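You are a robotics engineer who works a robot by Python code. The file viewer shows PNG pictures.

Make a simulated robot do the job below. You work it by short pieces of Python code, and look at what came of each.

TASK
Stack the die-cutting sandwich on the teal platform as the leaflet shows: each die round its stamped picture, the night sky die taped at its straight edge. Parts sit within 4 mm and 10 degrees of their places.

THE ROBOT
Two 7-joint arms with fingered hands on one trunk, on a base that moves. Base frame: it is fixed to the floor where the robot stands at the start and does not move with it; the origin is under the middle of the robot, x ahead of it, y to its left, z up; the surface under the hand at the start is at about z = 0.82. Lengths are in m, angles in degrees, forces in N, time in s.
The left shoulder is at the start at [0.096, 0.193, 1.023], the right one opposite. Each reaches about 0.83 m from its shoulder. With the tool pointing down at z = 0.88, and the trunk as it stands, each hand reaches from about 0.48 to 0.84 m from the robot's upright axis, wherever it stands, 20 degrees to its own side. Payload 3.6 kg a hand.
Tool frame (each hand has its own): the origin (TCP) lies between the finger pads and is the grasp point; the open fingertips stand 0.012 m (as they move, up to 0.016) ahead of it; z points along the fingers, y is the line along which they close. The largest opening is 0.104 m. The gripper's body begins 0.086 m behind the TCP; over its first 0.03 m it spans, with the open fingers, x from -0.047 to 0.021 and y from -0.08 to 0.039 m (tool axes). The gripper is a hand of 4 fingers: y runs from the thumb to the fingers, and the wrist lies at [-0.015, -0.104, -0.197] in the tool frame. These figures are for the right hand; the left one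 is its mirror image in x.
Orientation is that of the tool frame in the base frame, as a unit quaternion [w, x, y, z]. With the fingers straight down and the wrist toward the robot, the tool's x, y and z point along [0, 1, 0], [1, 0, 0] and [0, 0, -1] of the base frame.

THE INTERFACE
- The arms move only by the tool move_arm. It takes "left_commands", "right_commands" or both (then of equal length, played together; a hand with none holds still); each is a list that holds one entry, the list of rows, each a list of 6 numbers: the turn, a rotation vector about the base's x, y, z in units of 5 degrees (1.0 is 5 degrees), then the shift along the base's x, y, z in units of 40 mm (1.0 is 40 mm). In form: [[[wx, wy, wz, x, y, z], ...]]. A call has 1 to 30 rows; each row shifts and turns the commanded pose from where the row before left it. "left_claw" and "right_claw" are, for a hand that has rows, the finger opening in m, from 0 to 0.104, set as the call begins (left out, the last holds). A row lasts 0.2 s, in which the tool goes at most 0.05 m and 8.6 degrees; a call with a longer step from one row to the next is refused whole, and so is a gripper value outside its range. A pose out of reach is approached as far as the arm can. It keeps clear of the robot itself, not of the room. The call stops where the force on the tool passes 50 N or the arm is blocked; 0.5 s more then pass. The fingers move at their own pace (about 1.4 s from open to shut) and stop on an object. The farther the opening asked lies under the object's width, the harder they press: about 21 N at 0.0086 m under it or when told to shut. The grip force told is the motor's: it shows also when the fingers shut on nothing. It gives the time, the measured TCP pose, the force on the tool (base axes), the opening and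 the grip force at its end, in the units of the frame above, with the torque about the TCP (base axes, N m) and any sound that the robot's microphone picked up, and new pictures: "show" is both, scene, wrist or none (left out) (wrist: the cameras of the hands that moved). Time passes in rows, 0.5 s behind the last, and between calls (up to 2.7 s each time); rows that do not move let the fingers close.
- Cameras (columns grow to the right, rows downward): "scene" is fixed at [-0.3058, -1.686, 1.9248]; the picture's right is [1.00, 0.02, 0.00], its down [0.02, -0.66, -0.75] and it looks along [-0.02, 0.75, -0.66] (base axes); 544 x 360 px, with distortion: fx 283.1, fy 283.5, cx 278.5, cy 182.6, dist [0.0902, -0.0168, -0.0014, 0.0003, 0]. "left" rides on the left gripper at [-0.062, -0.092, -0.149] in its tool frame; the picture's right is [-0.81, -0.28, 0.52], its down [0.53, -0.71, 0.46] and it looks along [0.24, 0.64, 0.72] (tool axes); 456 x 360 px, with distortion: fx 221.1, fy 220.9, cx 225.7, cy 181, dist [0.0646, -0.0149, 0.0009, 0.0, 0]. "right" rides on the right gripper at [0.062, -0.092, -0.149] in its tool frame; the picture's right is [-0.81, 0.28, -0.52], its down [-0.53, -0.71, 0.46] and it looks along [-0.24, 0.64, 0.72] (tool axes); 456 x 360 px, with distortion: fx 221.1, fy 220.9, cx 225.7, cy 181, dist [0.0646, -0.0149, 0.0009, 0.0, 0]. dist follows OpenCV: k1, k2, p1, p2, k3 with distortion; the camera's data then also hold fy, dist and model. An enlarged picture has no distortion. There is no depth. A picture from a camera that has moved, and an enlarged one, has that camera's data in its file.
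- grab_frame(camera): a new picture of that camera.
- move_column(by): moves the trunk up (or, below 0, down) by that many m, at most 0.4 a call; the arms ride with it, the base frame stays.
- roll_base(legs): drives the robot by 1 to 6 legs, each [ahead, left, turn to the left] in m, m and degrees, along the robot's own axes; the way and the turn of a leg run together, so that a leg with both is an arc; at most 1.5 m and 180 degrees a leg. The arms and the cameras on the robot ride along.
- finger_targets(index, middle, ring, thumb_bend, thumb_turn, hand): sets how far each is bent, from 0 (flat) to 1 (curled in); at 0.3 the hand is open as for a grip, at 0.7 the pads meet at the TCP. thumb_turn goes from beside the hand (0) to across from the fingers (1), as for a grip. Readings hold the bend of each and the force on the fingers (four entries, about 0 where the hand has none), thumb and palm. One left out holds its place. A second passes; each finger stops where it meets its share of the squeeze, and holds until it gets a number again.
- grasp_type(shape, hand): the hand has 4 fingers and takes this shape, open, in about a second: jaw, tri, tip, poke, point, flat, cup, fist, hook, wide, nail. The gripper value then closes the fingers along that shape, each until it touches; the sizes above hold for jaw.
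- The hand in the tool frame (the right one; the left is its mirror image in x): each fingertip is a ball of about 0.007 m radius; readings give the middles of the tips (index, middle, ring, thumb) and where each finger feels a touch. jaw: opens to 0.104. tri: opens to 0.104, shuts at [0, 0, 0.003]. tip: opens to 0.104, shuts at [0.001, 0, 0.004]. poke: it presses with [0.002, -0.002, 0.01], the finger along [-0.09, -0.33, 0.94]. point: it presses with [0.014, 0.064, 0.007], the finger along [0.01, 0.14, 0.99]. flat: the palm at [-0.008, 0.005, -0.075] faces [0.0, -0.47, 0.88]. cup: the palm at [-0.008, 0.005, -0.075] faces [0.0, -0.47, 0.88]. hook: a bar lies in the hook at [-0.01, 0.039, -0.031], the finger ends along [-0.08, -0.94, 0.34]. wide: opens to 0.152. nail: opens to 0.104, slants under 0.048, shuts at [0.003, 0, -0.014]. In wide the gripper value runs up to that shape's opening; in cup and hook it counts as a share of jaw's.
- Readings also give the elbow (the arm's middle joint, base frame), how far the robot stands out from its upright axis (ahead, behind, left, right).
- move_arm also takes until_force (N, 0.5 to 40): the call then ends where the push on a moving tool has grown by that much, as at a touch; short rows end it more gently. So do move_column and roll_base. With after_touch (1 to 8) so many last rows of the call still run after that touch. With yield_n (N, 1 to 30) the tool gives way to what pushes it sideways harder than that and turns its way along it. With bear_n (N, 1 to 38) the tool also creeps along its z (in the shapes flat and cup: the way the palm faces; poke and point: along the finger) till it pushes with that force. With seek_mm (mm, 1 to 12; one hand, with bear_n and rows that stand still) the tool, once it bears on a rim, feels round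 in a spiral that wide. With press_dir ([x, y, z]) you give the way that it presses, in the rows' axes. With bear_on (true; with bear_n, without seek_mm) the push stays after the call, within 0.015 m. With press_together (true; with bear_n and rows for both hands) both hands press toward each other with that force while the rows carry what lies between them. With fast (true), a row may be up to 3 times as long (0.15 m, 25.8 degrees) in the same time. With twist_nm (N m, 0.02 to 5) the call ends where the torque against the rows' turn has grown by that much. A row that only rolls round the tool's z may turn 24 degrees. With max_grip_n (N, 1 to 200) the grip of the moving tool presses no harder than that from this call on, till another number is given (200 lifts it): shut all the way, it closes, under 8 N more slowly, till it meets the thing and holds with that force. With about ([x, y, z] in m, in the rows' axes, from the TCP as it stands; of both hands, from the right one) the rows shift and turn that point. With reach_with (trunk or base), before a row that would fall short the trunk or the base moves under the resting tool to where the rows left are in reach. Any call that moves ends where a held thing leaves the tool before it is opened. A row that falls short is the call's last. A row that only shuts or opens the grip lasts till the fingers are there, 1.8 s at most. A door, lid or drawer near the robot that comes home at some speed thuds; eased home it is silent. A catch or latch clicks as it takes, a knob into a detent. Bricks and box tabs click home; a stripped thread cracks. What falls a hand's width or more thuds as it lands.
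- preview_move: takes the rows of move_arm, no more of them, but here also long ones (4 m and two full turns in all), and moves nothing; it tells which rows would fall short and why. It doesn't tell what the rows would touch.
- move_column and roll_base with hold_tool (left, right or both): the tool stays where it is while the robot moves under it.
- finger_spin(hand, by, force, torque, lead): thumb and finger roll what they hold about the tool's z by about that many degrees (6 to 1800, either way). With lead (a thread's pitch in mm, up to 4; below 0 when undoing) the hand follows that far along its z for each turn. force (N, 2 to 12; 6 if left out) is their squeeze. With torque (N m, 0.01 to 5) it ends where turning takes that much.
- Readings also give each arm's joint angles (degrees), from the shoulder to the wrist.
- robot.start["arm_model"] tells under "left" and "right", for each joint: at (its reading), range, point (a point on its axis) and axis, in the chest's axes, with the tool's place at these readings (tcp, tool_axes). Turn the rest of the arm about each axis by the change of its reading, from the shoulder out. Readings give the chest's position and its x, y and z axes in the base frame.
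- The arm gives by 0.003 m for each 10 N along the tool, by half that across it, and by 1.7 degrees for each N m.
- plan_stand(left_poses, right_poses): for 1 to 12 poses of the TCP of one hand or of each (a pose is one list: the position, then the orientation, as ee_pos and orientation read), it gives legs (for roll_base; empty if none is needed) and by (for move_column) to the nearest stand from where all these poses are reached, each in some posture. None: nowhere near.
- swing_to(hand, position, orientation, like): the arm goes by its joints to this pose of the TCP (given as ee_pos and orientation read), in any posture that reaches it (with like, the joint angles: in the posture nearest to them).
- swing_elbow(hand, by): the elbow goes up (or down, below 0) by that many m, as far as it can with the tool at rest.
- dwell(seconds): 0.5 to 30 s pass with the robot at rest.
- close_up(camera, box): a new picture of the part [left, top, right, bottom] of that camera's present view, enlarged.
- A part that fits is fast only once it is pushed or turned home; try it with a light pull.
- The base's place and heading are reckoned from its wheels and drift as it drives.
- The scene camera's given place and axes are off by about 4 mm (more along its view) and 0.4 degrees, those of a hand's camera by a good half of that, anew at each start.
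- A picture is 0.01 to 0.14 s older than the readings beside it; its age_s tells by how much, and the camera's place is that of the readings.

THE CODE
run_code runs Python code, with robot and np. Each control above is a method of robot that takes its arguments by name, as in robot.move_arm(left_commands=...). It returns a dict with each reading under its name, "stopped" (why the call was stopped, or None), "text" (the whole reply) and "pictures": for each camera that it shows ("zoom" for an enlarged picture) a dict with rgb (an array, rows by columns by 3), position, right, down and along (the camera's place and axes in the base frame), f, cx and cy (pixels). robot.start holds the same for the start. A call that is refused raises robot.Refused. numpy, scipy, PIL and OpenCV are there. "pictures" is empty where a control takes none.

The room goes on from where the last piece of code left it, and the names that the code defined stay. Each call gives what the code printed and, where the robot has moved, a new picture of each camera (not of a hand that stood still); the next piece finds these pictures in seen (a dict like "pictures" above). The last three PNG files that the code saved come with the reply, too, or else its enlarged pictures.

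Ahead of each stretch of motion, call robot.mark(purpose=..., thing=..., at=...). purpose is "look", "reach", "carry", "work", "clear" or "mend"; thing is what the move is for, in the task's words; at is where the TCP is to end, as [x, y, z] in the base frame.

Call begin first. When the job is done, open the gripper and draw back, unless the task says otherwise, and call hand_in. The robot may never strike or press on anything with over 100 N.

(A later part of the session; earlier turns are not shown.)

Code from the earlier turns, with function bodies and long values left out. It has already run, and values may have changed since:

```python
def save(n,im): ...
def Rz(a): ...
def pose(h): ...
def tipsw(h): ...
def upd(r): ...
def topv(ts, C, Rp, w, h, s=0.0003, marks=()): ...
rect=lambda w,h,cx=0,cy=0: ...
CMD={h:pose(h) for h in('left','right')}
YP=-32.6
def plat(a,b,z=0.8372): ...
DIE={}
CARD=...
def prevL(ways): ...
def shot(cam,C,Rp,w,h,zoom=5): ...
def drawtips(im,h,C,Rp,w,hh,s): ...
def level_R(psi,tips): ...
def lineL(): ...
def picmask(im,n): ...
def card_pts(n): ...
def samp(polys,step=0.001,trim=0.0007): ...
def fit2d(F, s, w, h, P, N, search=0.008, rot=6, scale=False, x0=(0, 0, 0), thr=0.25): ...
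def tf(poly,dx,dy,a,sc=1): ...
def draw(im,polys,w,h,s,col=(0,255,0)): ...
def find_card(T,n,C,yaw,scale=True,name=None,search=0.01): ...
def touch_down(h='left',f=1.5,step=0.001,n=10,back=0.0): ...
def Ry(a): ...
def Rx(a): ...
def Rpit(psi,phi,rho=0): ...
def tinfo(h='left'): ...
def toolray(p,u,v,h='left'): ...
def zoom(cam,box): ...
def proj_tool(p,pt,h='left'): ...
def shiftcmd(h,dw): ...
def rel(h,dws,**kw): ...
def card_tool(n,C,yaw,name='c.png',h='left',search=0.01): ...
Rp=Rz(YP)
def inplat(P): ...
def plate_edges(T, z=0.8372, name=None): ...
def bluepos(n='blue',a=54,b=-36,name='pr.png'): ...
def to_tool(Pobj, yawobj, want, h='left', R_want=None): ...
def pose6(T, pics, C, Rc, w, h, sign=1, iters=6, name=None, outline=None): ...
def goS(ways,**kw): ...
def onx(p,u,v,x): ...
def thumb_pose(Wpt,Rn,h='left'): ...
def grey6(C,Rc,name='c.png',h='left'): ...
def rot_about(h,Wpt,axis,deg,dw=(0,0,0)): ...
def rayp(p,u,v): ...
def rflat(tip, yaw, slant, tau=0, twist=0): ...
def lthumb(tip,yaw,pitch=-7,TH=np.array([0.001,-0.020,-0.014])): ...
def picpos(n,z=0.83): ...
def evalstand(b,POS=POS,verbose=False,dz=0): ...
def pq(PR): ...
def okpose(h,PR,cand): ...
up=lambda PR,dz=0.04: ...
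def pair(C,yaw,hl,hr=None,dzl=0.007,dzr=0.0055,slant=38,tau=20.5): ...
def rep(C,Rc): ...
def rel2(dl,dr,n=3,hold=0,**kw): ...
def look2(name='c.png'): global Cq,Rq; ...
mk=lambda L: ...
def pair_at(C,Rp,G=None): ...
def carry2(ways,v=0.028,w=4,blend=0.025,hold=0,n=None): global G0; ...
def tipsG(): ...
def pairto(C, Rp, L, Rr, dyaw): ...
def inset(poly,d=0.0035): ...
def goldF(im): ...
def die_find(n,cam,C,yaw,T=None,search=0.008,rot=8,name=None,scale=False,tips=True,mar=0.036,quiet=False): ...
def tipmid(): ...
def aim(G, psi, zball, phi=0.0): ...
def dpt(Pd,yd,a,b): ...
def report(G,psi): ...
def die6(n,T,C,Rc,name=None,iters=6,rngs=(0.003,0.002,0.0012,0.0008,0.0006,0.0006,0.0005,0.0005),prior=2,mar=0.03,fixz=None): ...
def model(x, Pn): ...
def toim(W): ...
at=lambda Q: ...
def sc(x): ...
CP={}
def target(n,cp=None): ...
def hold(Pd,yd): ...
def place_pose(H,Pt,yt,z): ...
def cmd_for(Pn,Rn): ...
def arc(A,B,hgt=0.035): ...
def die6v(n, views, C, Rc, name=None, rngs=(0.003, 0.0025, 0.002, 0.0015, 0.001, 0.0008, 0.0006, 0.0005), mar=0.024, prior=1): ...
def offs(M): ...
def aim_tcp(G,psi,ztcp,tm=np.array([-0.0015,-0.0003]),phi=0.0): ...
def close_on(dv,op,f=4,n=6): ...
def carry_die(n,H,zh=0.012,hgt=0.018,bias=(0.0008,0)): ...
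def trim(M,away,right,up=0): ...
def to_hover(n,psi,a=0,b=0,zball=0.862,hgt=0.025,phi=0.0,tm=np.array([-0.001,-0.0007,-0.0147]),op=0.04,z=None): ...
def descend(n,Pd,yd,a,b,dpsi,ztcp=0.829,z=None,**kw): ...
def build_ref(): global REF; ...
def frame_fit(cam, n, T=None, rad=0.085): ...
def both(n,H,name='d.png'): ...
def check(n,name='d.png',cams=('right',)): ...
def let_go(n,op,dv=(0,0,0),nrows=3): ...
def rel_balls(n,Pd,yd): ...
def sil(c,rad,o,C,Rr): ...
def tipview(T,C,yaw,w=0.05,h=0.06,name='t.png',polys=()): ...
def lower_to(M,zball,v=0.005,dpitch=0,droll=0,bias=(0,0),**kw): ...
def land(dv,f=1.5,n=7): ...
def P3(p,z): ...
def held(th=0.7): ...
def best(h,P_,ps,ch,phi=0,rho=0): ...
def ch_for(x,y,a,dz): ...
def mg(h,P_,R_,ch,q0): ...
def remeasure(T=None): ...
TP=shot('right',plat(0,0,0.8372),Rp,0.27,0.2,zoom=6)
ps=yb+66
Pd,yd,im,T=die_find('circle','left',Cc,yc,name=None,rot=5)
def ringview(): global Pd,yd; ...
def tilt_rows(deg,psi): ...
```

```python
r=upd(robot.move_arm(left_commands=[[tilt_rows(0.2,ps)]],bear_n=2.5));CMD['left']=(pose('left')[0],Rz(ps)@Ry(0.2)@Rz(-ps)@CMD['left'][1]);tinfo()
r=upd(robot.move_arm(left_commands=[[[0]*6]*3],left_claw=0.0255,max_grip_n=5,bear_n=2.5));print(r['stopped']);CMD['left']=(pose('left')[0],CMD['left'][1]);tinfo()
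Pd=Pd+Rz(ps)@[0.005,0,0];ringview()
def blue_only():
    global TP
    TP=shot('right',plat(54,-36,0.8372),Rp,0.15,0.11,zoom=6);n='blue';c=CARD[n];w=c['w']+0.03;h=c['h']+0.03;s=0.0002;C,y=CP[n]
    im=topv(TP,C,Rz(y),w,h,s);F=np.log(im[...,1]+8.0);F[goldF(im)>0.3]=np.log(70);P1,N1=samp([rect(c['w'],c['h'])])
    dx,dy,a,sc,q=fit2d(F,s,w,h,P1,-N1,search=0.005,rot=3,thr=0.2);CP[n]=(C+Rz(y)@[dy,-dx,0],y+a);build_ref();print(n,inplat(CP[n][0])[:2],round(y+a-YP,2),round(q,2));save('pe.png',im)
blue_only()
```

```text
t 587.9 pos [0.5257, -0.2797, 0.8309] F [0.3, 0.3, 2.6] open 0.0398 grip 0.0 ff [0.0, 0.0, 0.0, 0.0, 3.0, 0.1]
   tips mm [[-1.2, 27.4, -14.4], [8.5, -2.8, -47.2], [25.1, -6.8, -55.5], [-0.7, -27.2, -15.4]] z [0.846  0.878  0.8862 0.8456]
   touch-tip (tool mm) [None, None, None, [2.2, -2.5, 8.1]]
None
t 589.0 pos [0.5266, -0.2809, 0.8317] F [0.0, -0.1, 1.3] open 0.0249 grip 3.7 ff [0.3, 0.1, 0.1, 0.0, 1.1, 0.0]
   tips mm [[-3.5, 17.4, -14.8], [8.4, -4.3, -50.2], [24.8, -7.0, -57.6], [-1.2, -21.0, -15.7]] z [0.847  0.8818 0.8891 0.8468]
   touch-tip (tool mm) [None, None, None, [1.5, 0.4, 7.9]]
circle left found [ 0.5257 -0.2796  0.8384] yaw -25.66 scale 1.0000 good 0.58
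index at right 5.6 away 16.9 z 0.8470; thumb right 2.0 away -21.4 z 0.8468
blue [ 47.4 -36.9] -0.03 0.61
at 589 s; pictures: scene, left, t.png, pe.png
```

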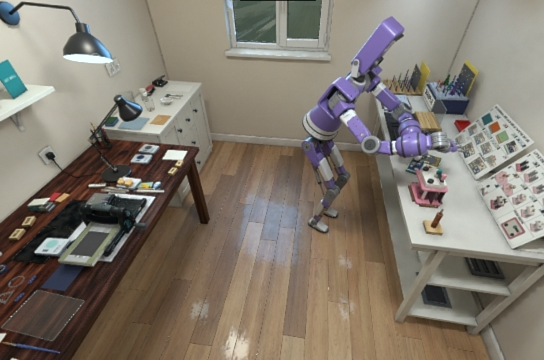

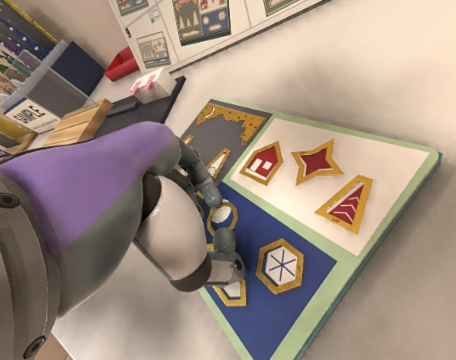

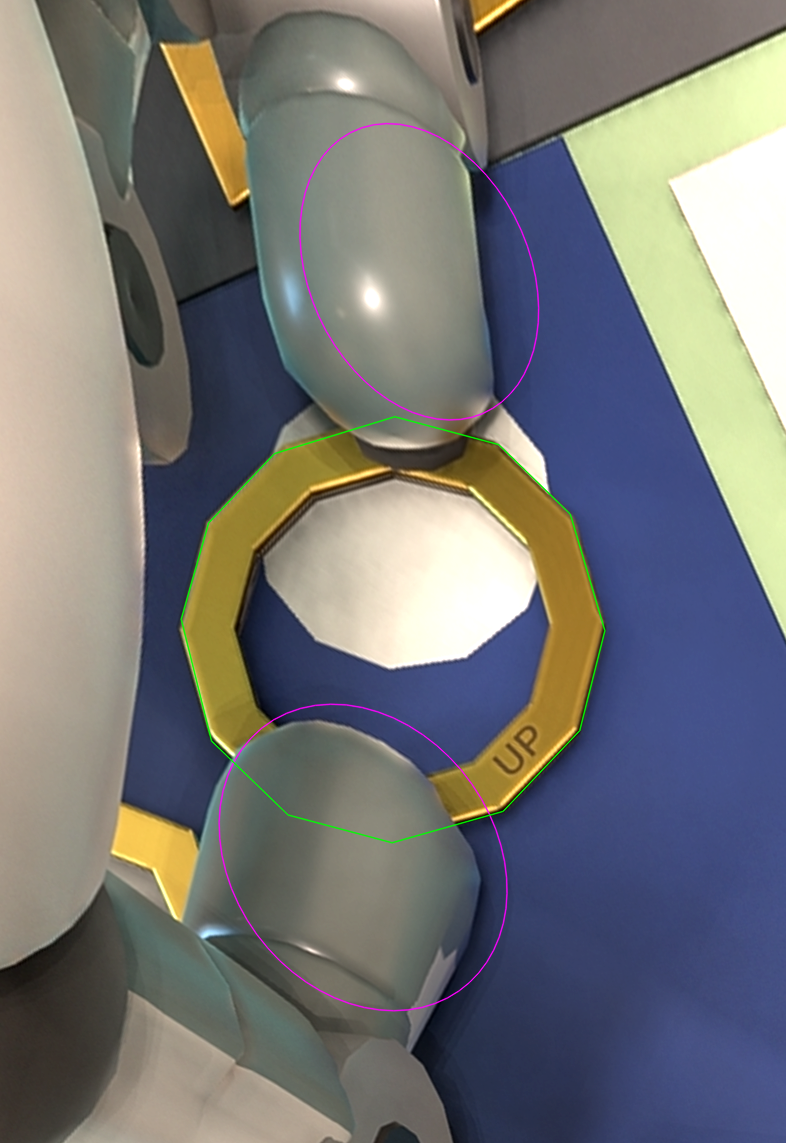

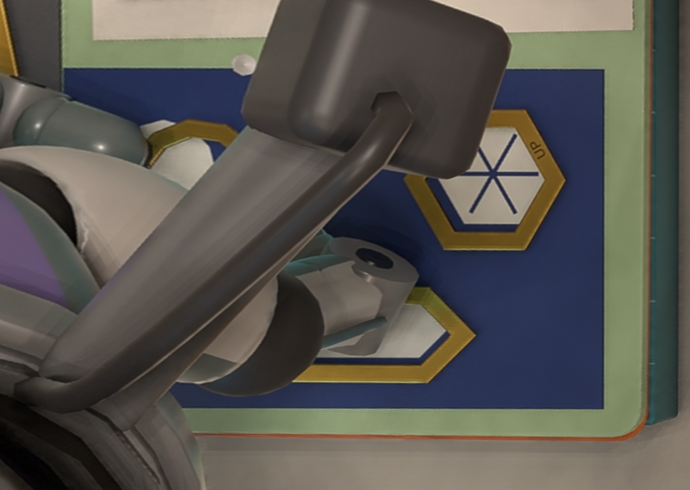

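```python
r=upd(robot.move_arm(left_commands=[[[0,0,0,0,0,0.0006/0.04]]]));print(r['stopped']);shiftcmd('left',np.array([0,0,0.0006]));tinfo()
ringview()
```

```text
stopped in row 1 (left hand): the held thing left the tool; the commanded pose is now the measured one
t 590.0 pos [0.5259, -0.2813, 0.8313] F [0.3, 0.6, 2.6] open 0.0268 grip 0.1 ff [2.1, 0.0, 0.0, 0.0, 0.3, 0.0]
   tips mm [[-1.6, 21.3, -14.5], [9.2, -4.3, -47.4], [24.7, -6.8, -54.8], [-2.0, -21.6, -14.7]] z [0.8464 0.8785 0.8858 0.8453]
   touch-tip (tool mm) [[-4.7, -4.6, 8.4], None, None, None]
circle left found [ 0.5307 -0.2767  0.8384] yaw -25.88 scale 1.0000 good 0.73
index at right 3.5 away 14.2 z 0.8464; thumb right 2.3 away -28.7 z 0.8453
at 590 s; pictures: scene, left, t.png
```

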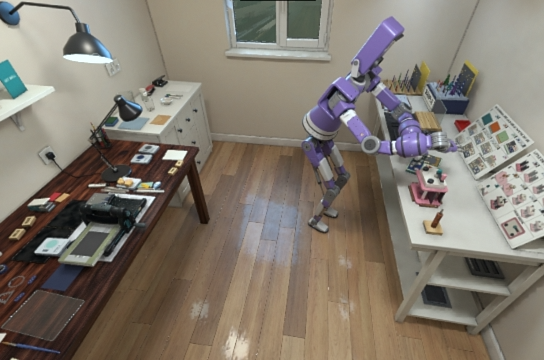

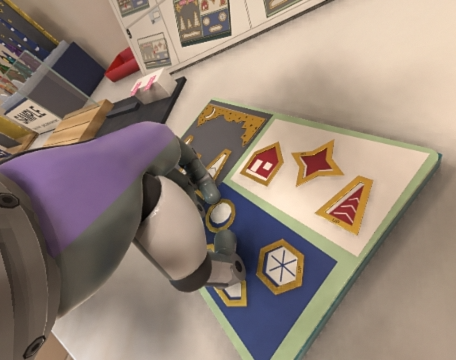

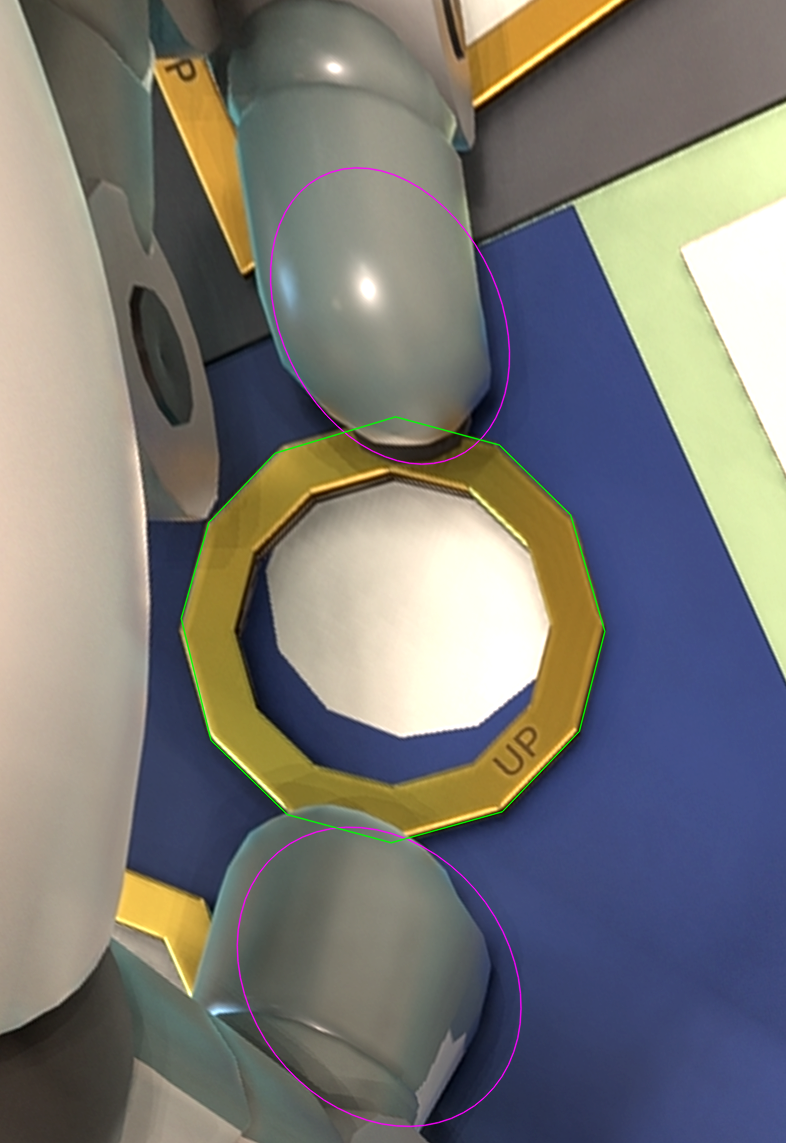

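```python
CMD['left']=pose('left');P,R=pose('left')
cpt=Pd+Rz(ps)@[0.0125,-0.004,0.0006]
wv=Rz(ps)@np.array([0,1.0,0])/5
r=upd(robot.move_arm(left_commands=[[list(wv)+[0,0,0]]],about=list(cpt-P),bear_n=1.5));tinfo()
P,R=pose('left');dv=Rz(ps)@np.array([0.0026,-0.0020,0])/2
r=upd(robot.move_arm(left_commands=[[[0,0,-2.0/5]+list(dv/0.04)]*2],about=list(cpt-P),bear_n=1.5));print(r['stopped']);CMD['left']=pose('left');tinfo()
Pd=Pd+Rz(ps)@[0.002,-0.001,0];ringview();blue_only()
```

```text
t 591.0 pos [0.5259, -0.2809, 0.8328] F [1.1, 0.1, 3.2] open 0.0258 grip 0.0 ff [3.0, 0.0, 0.1, 0.0, 0.0, 0.0]
   tips mm [[-1.7, 20.5, -13.6], [9.2, -4.3, -47.4], [24.7, -6.8, -54.8], [-2.0, -21.6, -14.7]] z [0.8466 0.8802 0.8876 0.8472]
   touch-tip (tool mm) [[-4.4, -4.7, 7.8], None, None, None]
None
t 591.7 pos [0.5285, -0.2798, 0.8346] F [-1.1, -0.7, 1.6] open 0.0247 grip 0.1 ff [0.8, 0.0, 0.0, 0.0, 0.1, 0.0]
   tips mm [[-1.7, 20.5, -13.6], [9.2, -4.3, -47.4], [24.7, -6.8, -54.8], [-2.0, -21.6, -14.7]] z [0.8485 0.8819 0.8894 0.8489]
   touch-tip (tool mm) [[-3.9, -5.2, 7.5], None, None, None]
circle left found [ 0.5316 -0.2773  0.8384] yaw -25.91 scale 1.0000 good 0.61
index at right 4.2 away 16.0 z 0.8485; thumb right 0.2 away -25.9 z 0.8489
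blue [ 47.7 -36.8] -0.03 0.69
at 592 s; pictures: scene, left, t.png, pe.png
```

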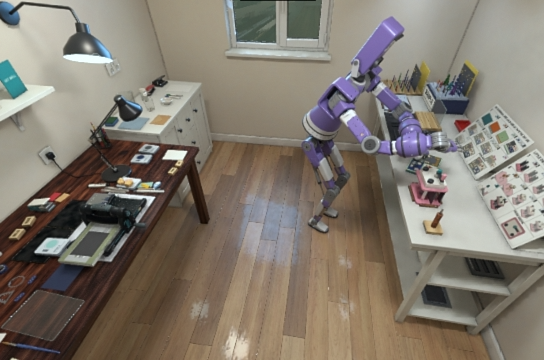

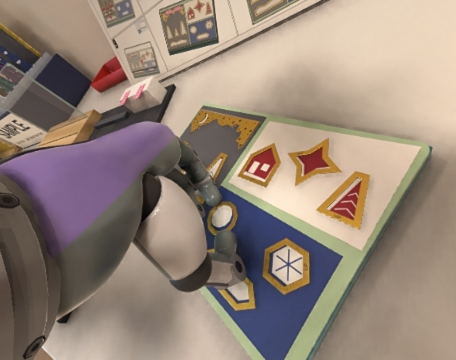

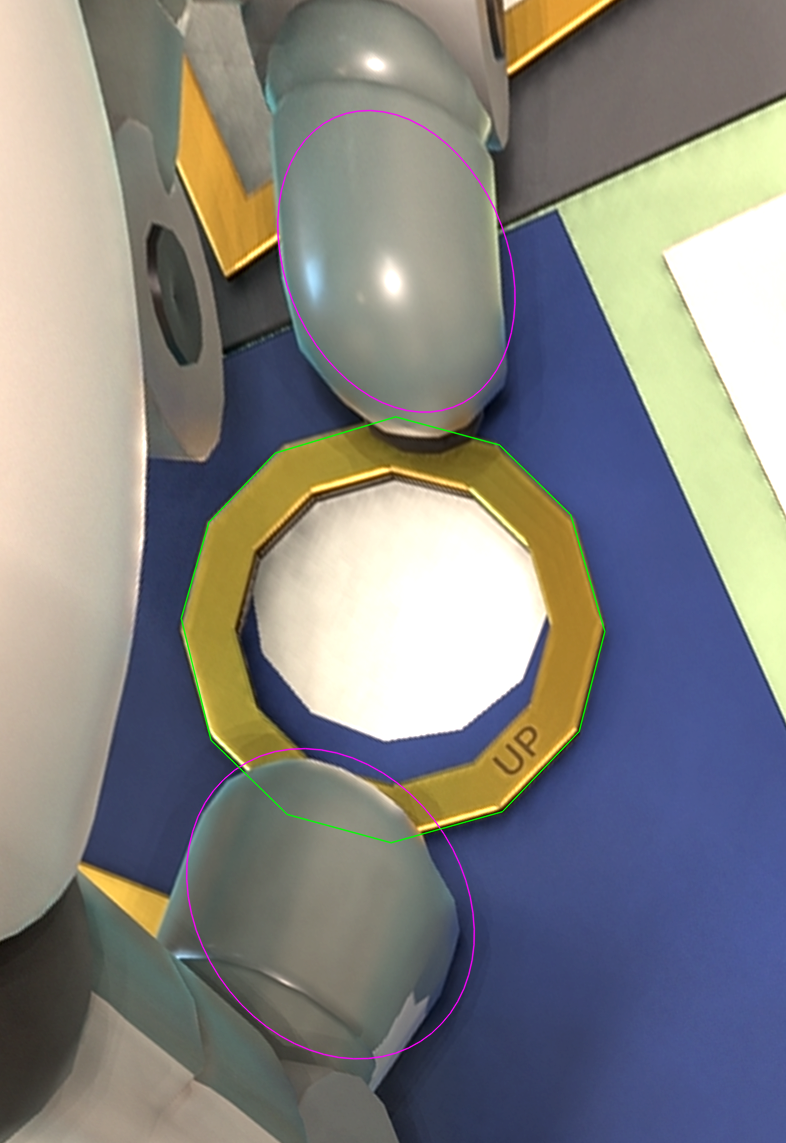

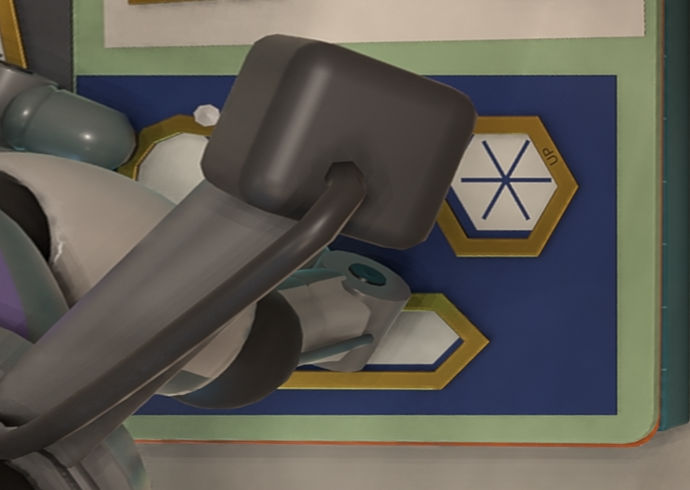

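```python
P,R=pose('left');dv=Rz(ps)@np.array([0.0025,-0.0003,0])/2
r=upd(robot.move_arm(left_commands=[[[0,0,0]+list(dv/0.04)]*2],bear_n=2));print(r['stopped']);CMD['left']=pose('left');tinfo()
Pd=Pd+Rz(ps)@[0.002,0,0];ringview()
```

```text
None
t 592.4 pos [0.5316, -0.2797, 0.8305] F [-0.8, -0.7, 0.7] open 0.0266 grip 0.1 ff [0.4, 0.1, 0.0, 0.0, 0.0, 0.0]
   tips mm [[-2.2, 19.8, -13.9], [9.2, -4.3, -47.4], [24.7, -6.8, -54.8], [-2.0, -21.6, -14.7]] z [0.8447 0.8778 0.8853 0.8448]
   touch-tip (tool mm) [[-3.9, -4.1, 6.6], None, None, None]
circle left found [ 0.5354 -0.2756  0.8384] yaw -25.87 scale 1.0000 good 0.61
index at right 5.5 away 13.8 z 0.8447; thumb right 1.1 away -27.4 z 0.8448
at 593 s; pictures: scene, t.png
```

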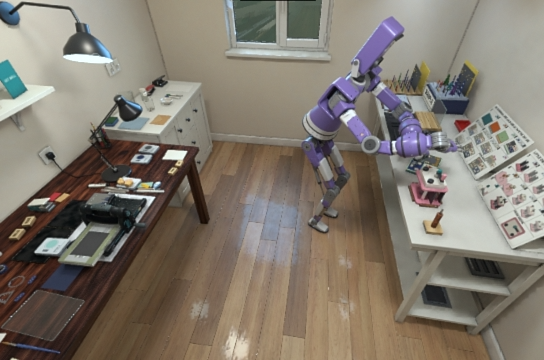

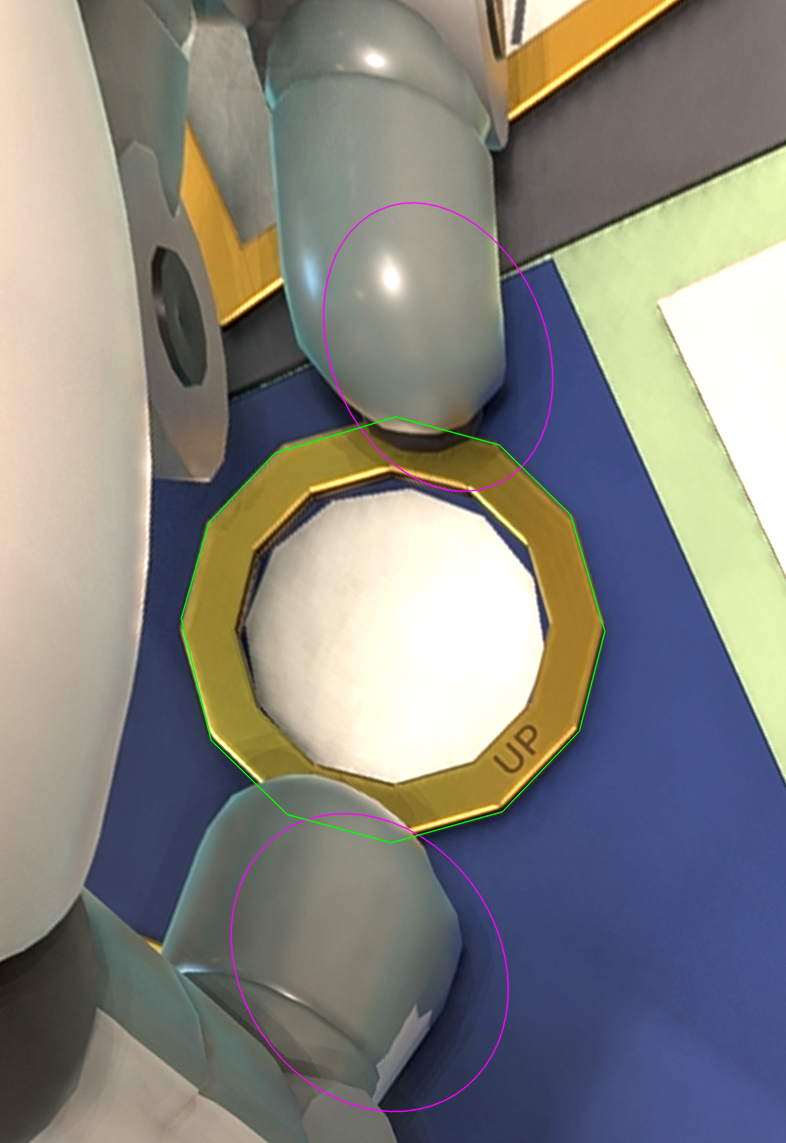

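```python
robot.mark(purpose='clear',thing='circle die',at=[0.5316,-0.2797,0.87])
tinfo()
r=rel('left',[[0,0,0.004],[0,0,0.008],[0,0,0.014],[0,0,0.014]])
tinfo()
T=remeasure()
save('a.png',topv(T,plat(0,0,0.8377),Rp,0.25,0.18,0.00025))
```

```text
t 592.4 pos [0.5316, -0.2797, 0.8305] F [-0.8, -0.7, 0.7] open 0.0266 grip 0.1 ff [0.4, 0.1, 0.0, 0.0, 0.0, 0.0]
   tips mm [[-2.2, 19.8, -13.9], [9.2, -4.3, -47.4], [24.7, -6.8, -54.8], [-2.0, -21.6, -14.7]] z [0.8447 0.8778 0.8853 0.8448]
   touch-tip (tool mm) [[-3.9, -4.1, 6.6], None, None, None]
t 594.5 pos [0.5307, -0.2771, 0.871] F [0.5, 0.0, -0.5] open 0.0247 grip 0.0 ff [0.0, 0.1, 0.1, 0.1, 0.1, 0.1]
   tips mm [[-2.7, 19.8, -13.0], [9.2, -4.3, -47.4], [24.7, -6.8, -54.8], [-2.0, -21.6, -14.7]] z [0.8843 0.9184 0.9258 0.8854]
   touch-tip (tool mm) [None, None, None, None]
grey [-59.1   3.7] 0.43 0.45
white [52.5 37.7] 1.16 0.97
blue [ 47.7 -36.8] -0.02 0.74
at 594 s; pictures: scene, left, a.png
```

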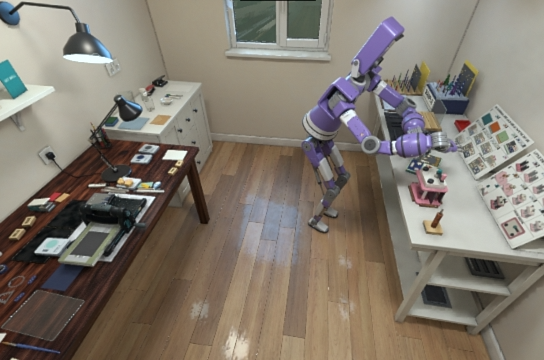

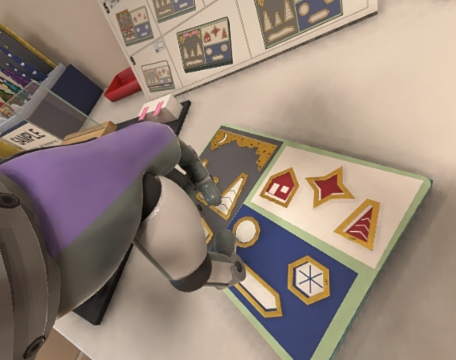

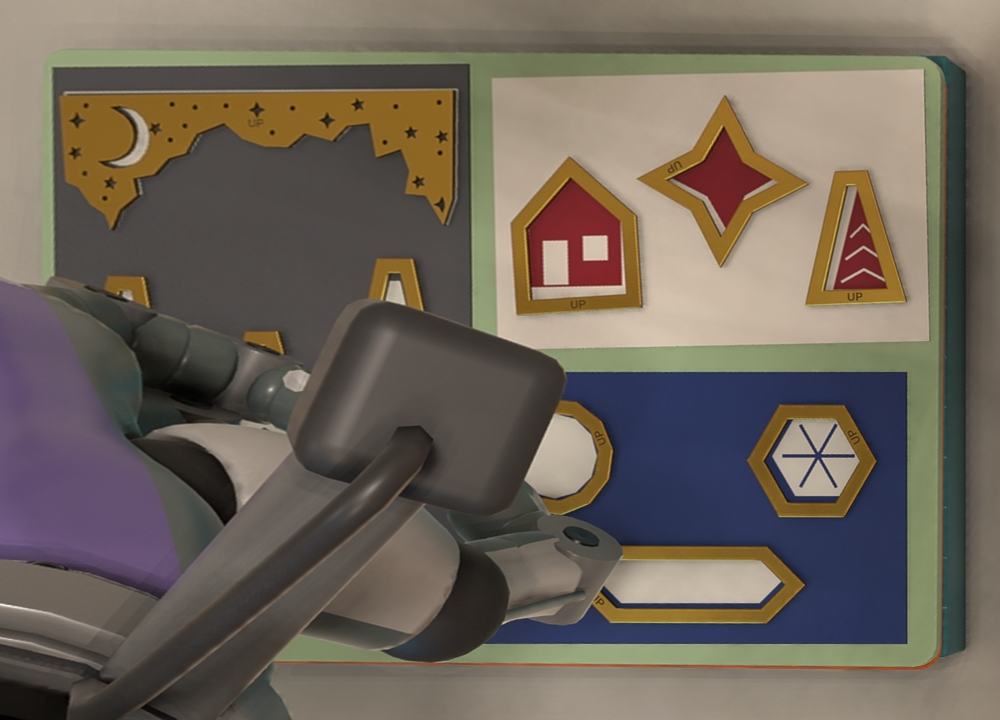

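```python
G=plat(42,-26,0.8377)
robot.mark(purpose='mend',thing='blue card',at=[float(G[0]),float(G[1]),0.83])
W=aim_tcp(G,-15,0.8365,tm=tipmid()[:2],phi=-1.2)
W0=(W[0]+[0,0,0.016],W[1])
r=goS([W0,W],blend=0.012,v=0.02)
tinfo();print([inplat(p)[:2] for p in tipsw('left')[[0,3]]])
T=shot('right',plat(54,-36,0.8372),Rp,0.15,0.11,zoom=6)
tipview(T,plat(54,-36,0.8377),YP,w=0.13,h=0.09,name='t.png')
```

```text
left rows 9 err mm [-2.9  2.6  1.1] deg [ 0.1   0.36 -0.11]
t 596.7 pos [0.5194, -0.2991, 0.8371] F [-1.0, 0.0, -0.1] open 0.0247 grip 0.1 ff [0.1, 0.0, 0.1, 0.0, 0.0, 0.0]
   tips mm [[-2.7, 19.8, -13.0], [9.2, -4.3, -47.4], [24.7, -6.8, -54.8], [-2.0, -21.6, -14.7]] z [0.8504 0.8844 0.8918 0.8514]
   touch-tip (tool mm) [None, None, None, None]
[array([37.2, -7.9]), array([ 48.9, -47.6])]
at 597 s; pictures: scene, left, t.png
```

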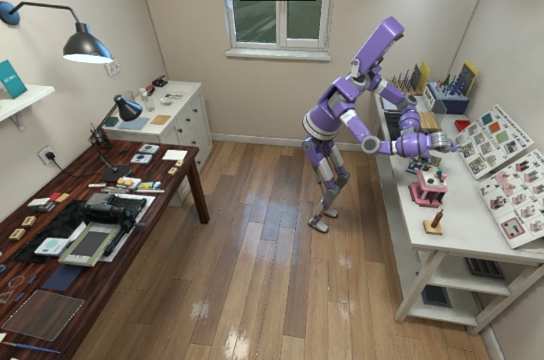

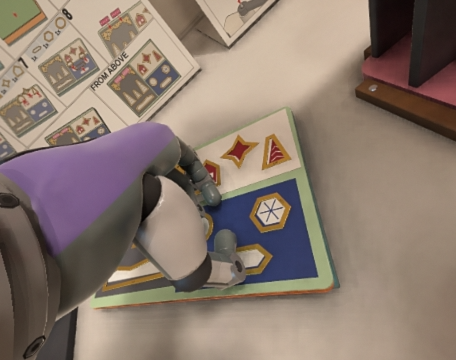

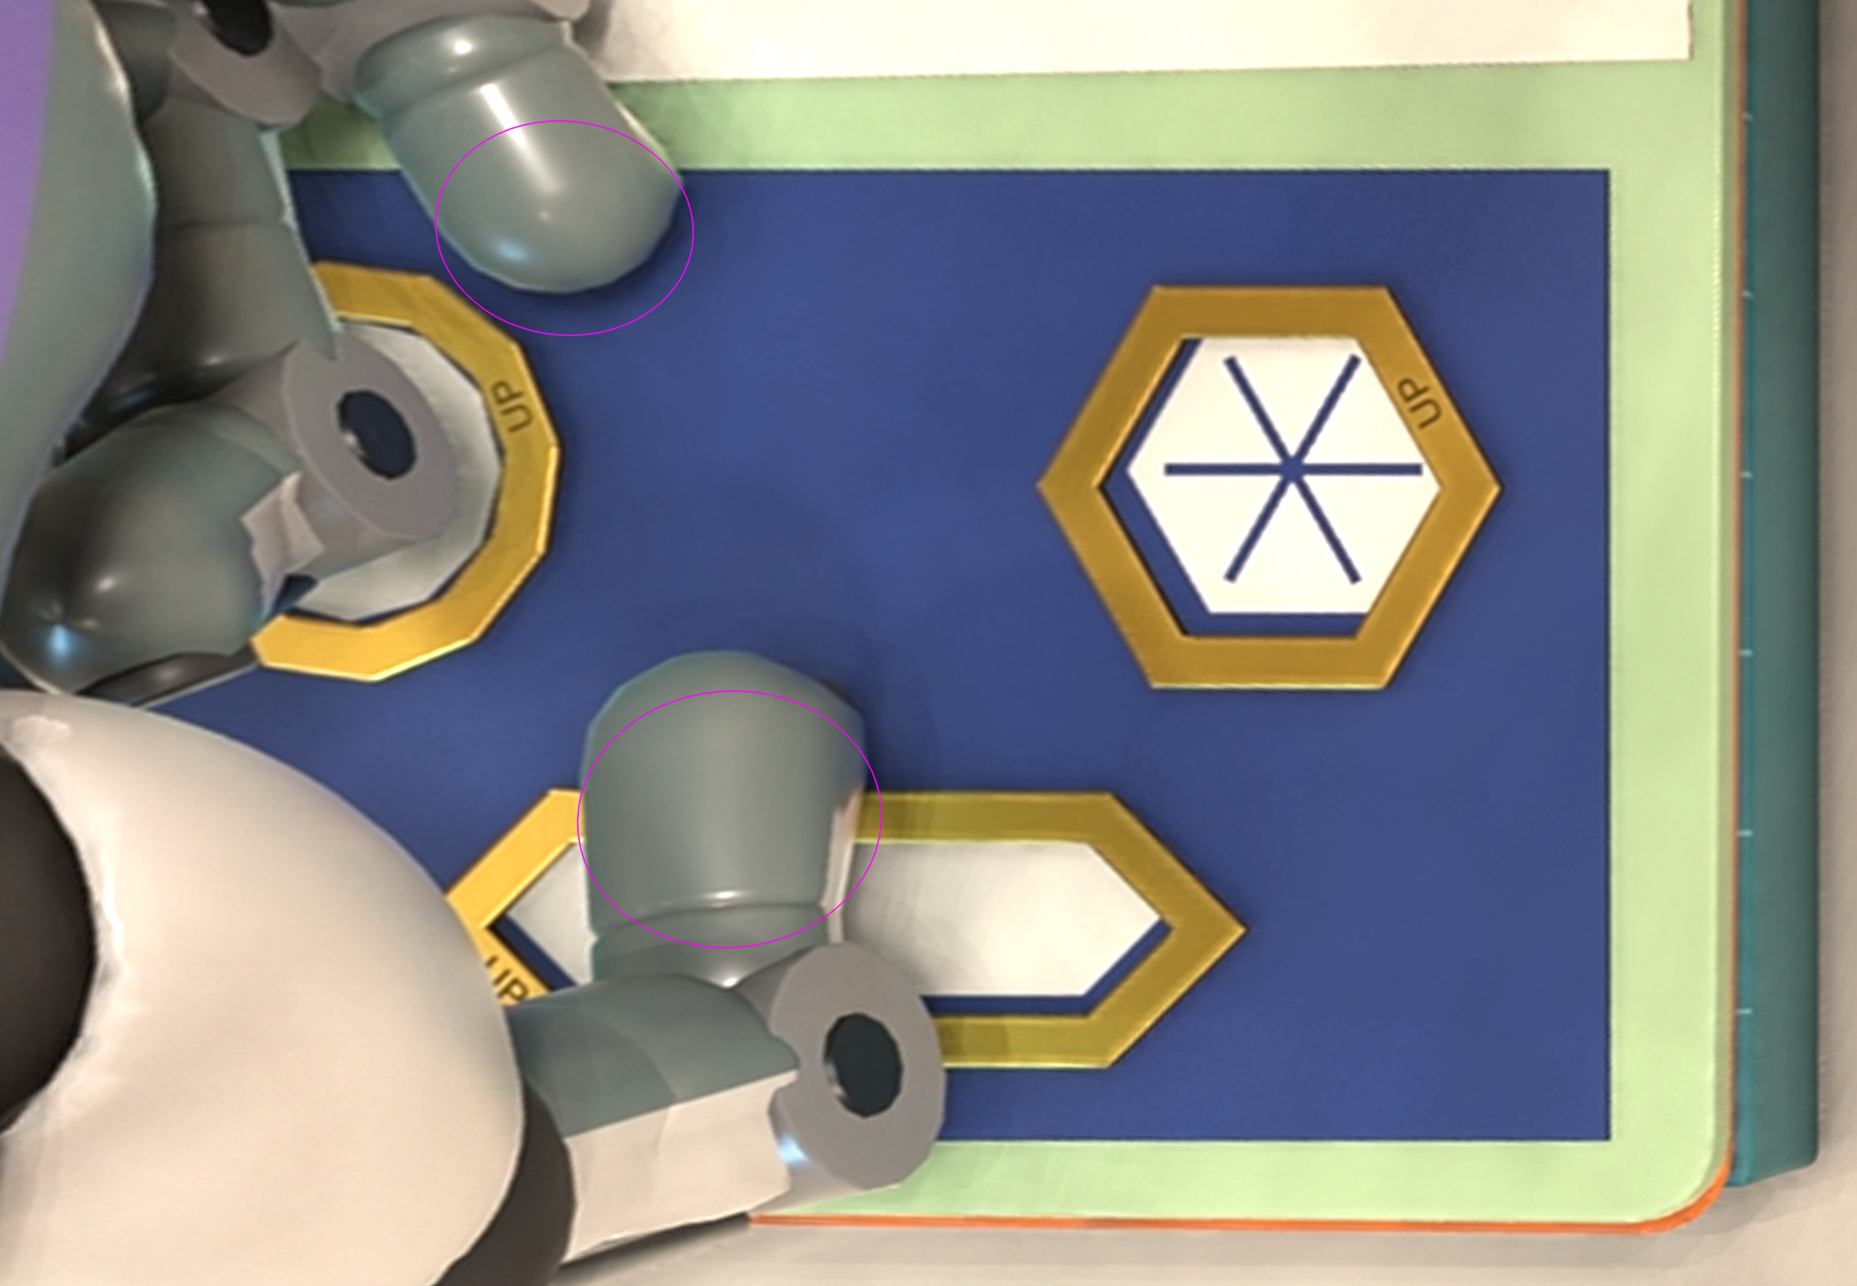

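```python
land(Rp@np.array([-0.0015,-0.001,0])+[0,0,-0.004],f=1.5,n=7)
d=Rp@np.array([0.0023,-0.0032,0])
r=rel('left',[[0,0,0]]+[d/3]*3+[[0,0,0]],bear_n=2.5)
tinfo();blue_only()
tipview(TP,plat(54,-36,0.8377),YP,w=0.13,h=0.09,name='t.png')
```

```text
stopped in row 4 (left hand): the force on the tool changed by as much as was asked; the commanded pose now lies on the row's line, as far along as the tool got
t 598.0 pos [0.5195, -0.2988, 0.8318] F [0.6, -0.6, 0.1] open 0.0259 grip 0.2 ff [0.0, 0.0, 0.1, 0.0, 0.5, 0.0]
   tips mm [[-2.1, 20.1, -13.8], [9.2, -4.3, -47.4], [24.7, -6.8, -54.8], [-2.0, -21.6, -14.7]] z [0.8459 0.8791 0.8865 0.8461]
   touch-tip (tool mm) [None, None, None, [1.0, -0.6, 7.4]]
t 599.6 pos [0.518, -0.3031, 0.8314] F [0.6, 0.3, 2.6] open 0.0261 grip 0.1 ff [0.0, 0.0, 0.1, 0.0, 2.9, 0.0]
   tips mm [[-2.1, 20.1, -13.8], [9.2, -4.3, -47.4], [24.7, -6.8, -54.8], [-2.0, -21.6, -14.7]] z [0.8455 0.8787 0.886  0.8458]
   touch-tip (tool mm) [None, None, None, [3.4, 0.2, 7.0]]
blue [ 47.9 -36.5] 0.04 0.5
at 600 s; pictures: scene, left, pe.png, t.png
```

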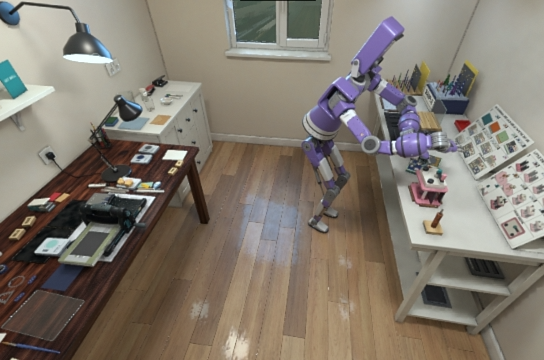

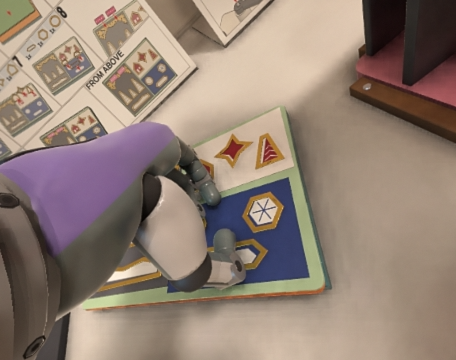

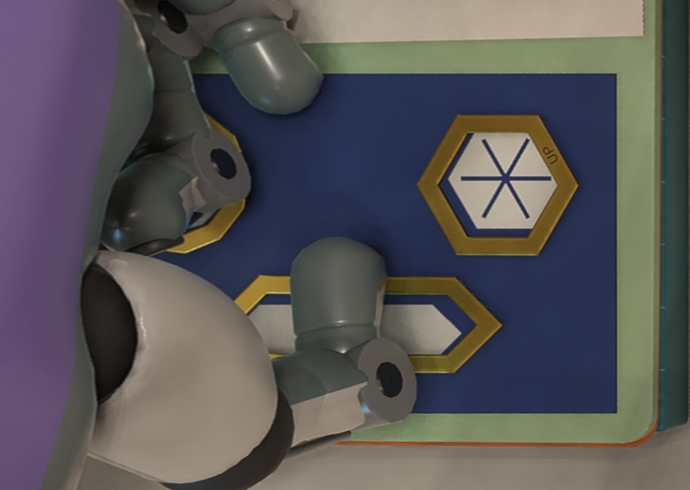

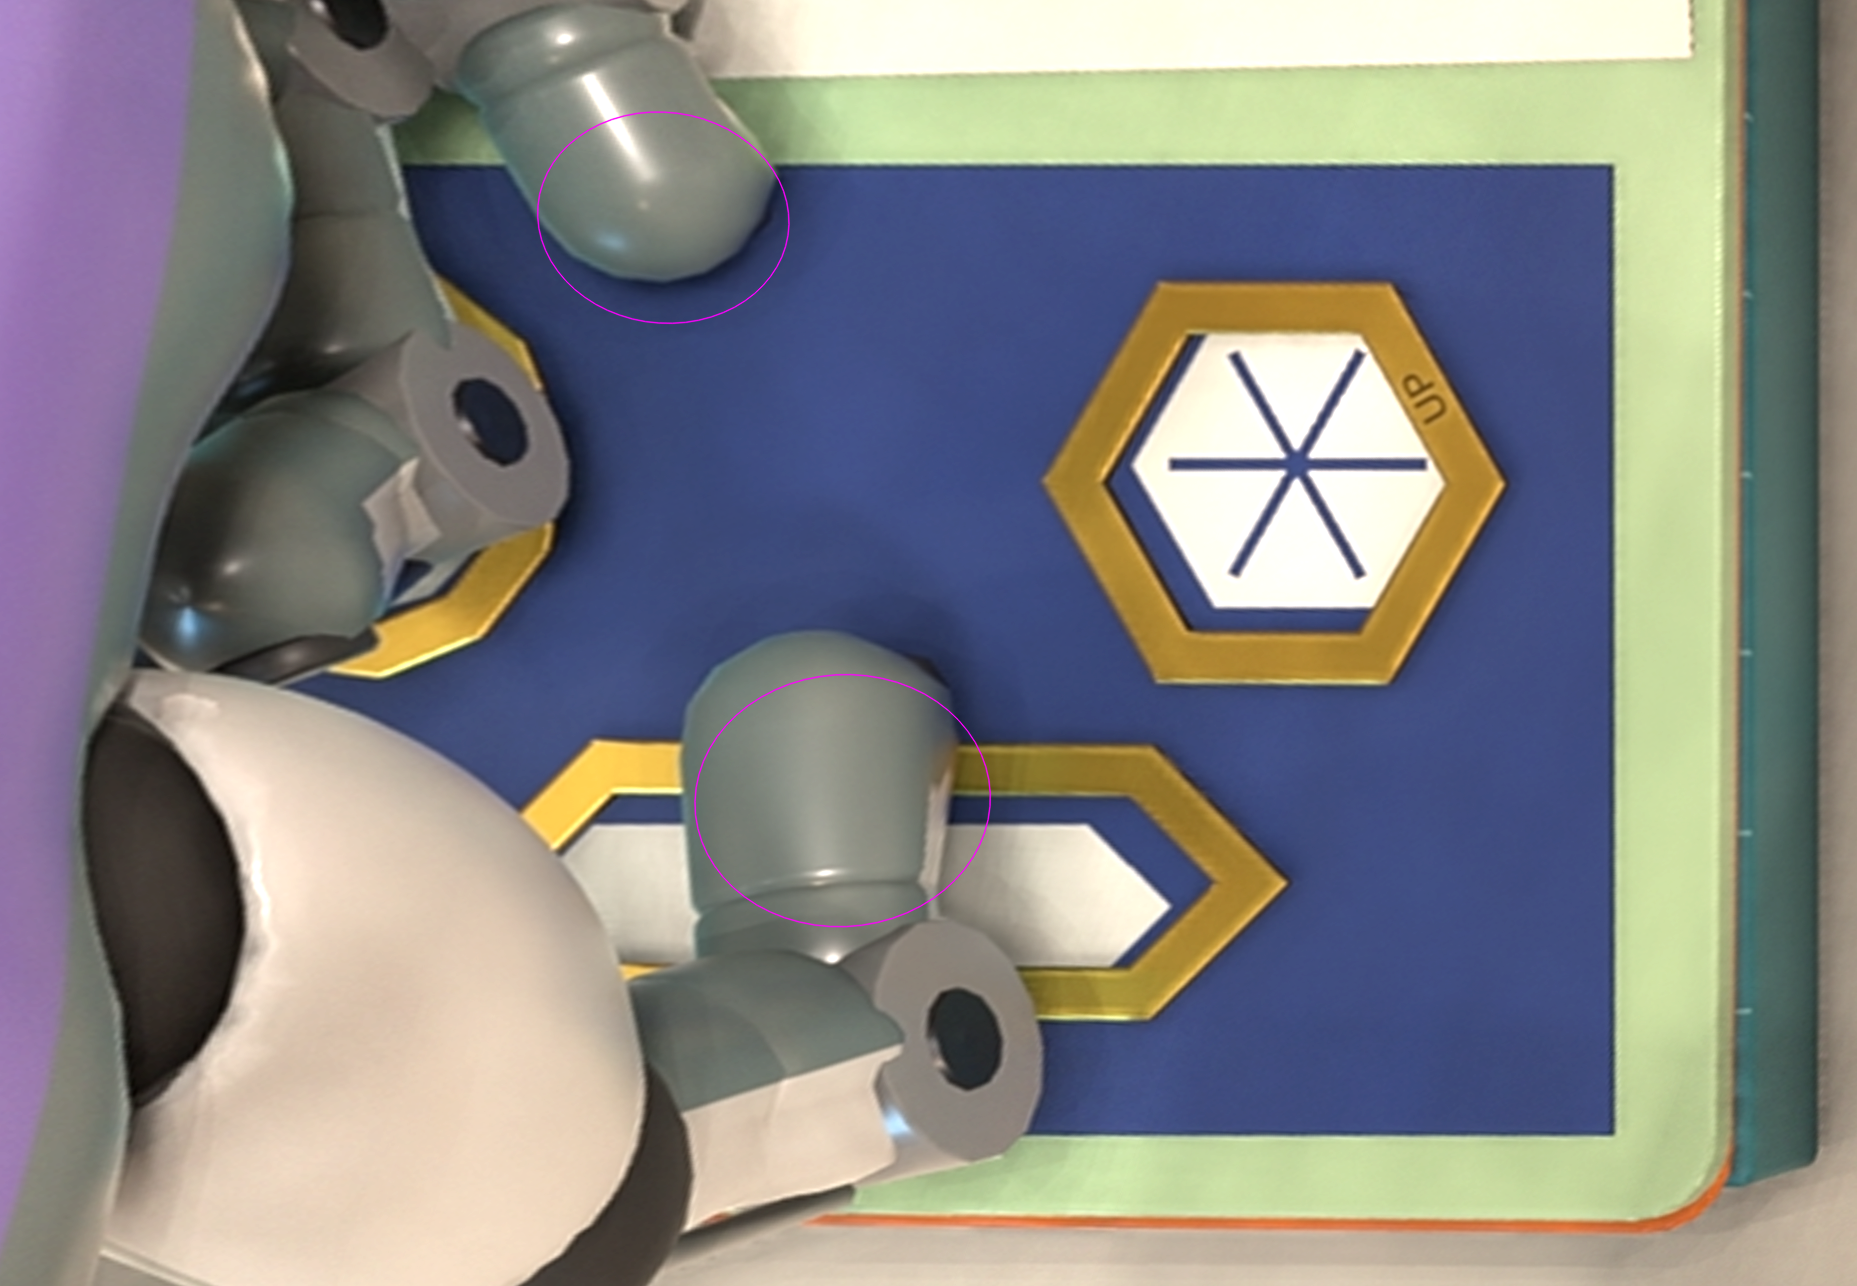

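```python
robot.mark(purpose='mend',thing='banner die',at=[0.5178,-0.3005,0.8314])
d=Rp@np.array([-0.0013,0.0020,0])
r=rel('left',[d/2]*2+[[0,0,0]],bear_n=1.5)
tinfo();blue_only();check('banner') if 'banner' in DIE else print(list(DIE))
tipview(TP,plat(54,-36,0.8377),YP,w=0.13,h=0.09,name='t.png')
```

```text
t 600.4 pos [0.518, -0.3006, 0.8323] F [-0.1, 0.1, 3.9] open 0.0254 grip 0.0 ff [0.1, 0.0, 0.1, 0.1, 3.3, 0.1]
   tips mm [[-2.1, 20.1, -13.8], [9.2, -4.3, -47.4], [24.7, -6.8, -54.8], [-3.6, -19.8, -13.8]] z [0.8464 0.8796 0.8869 0.8458]
   touch-tip (tool mm) [None, None, None, [3.8, -1.2, 6.8]]
blue [ 47.7 -36.6] 0.0 0.53
banner right lies: away 1.2 right 1.8 yaw -0.3 (frame fit 0.32)
at 600 s; pictures: scene, pe.png, d.png, t.png
```

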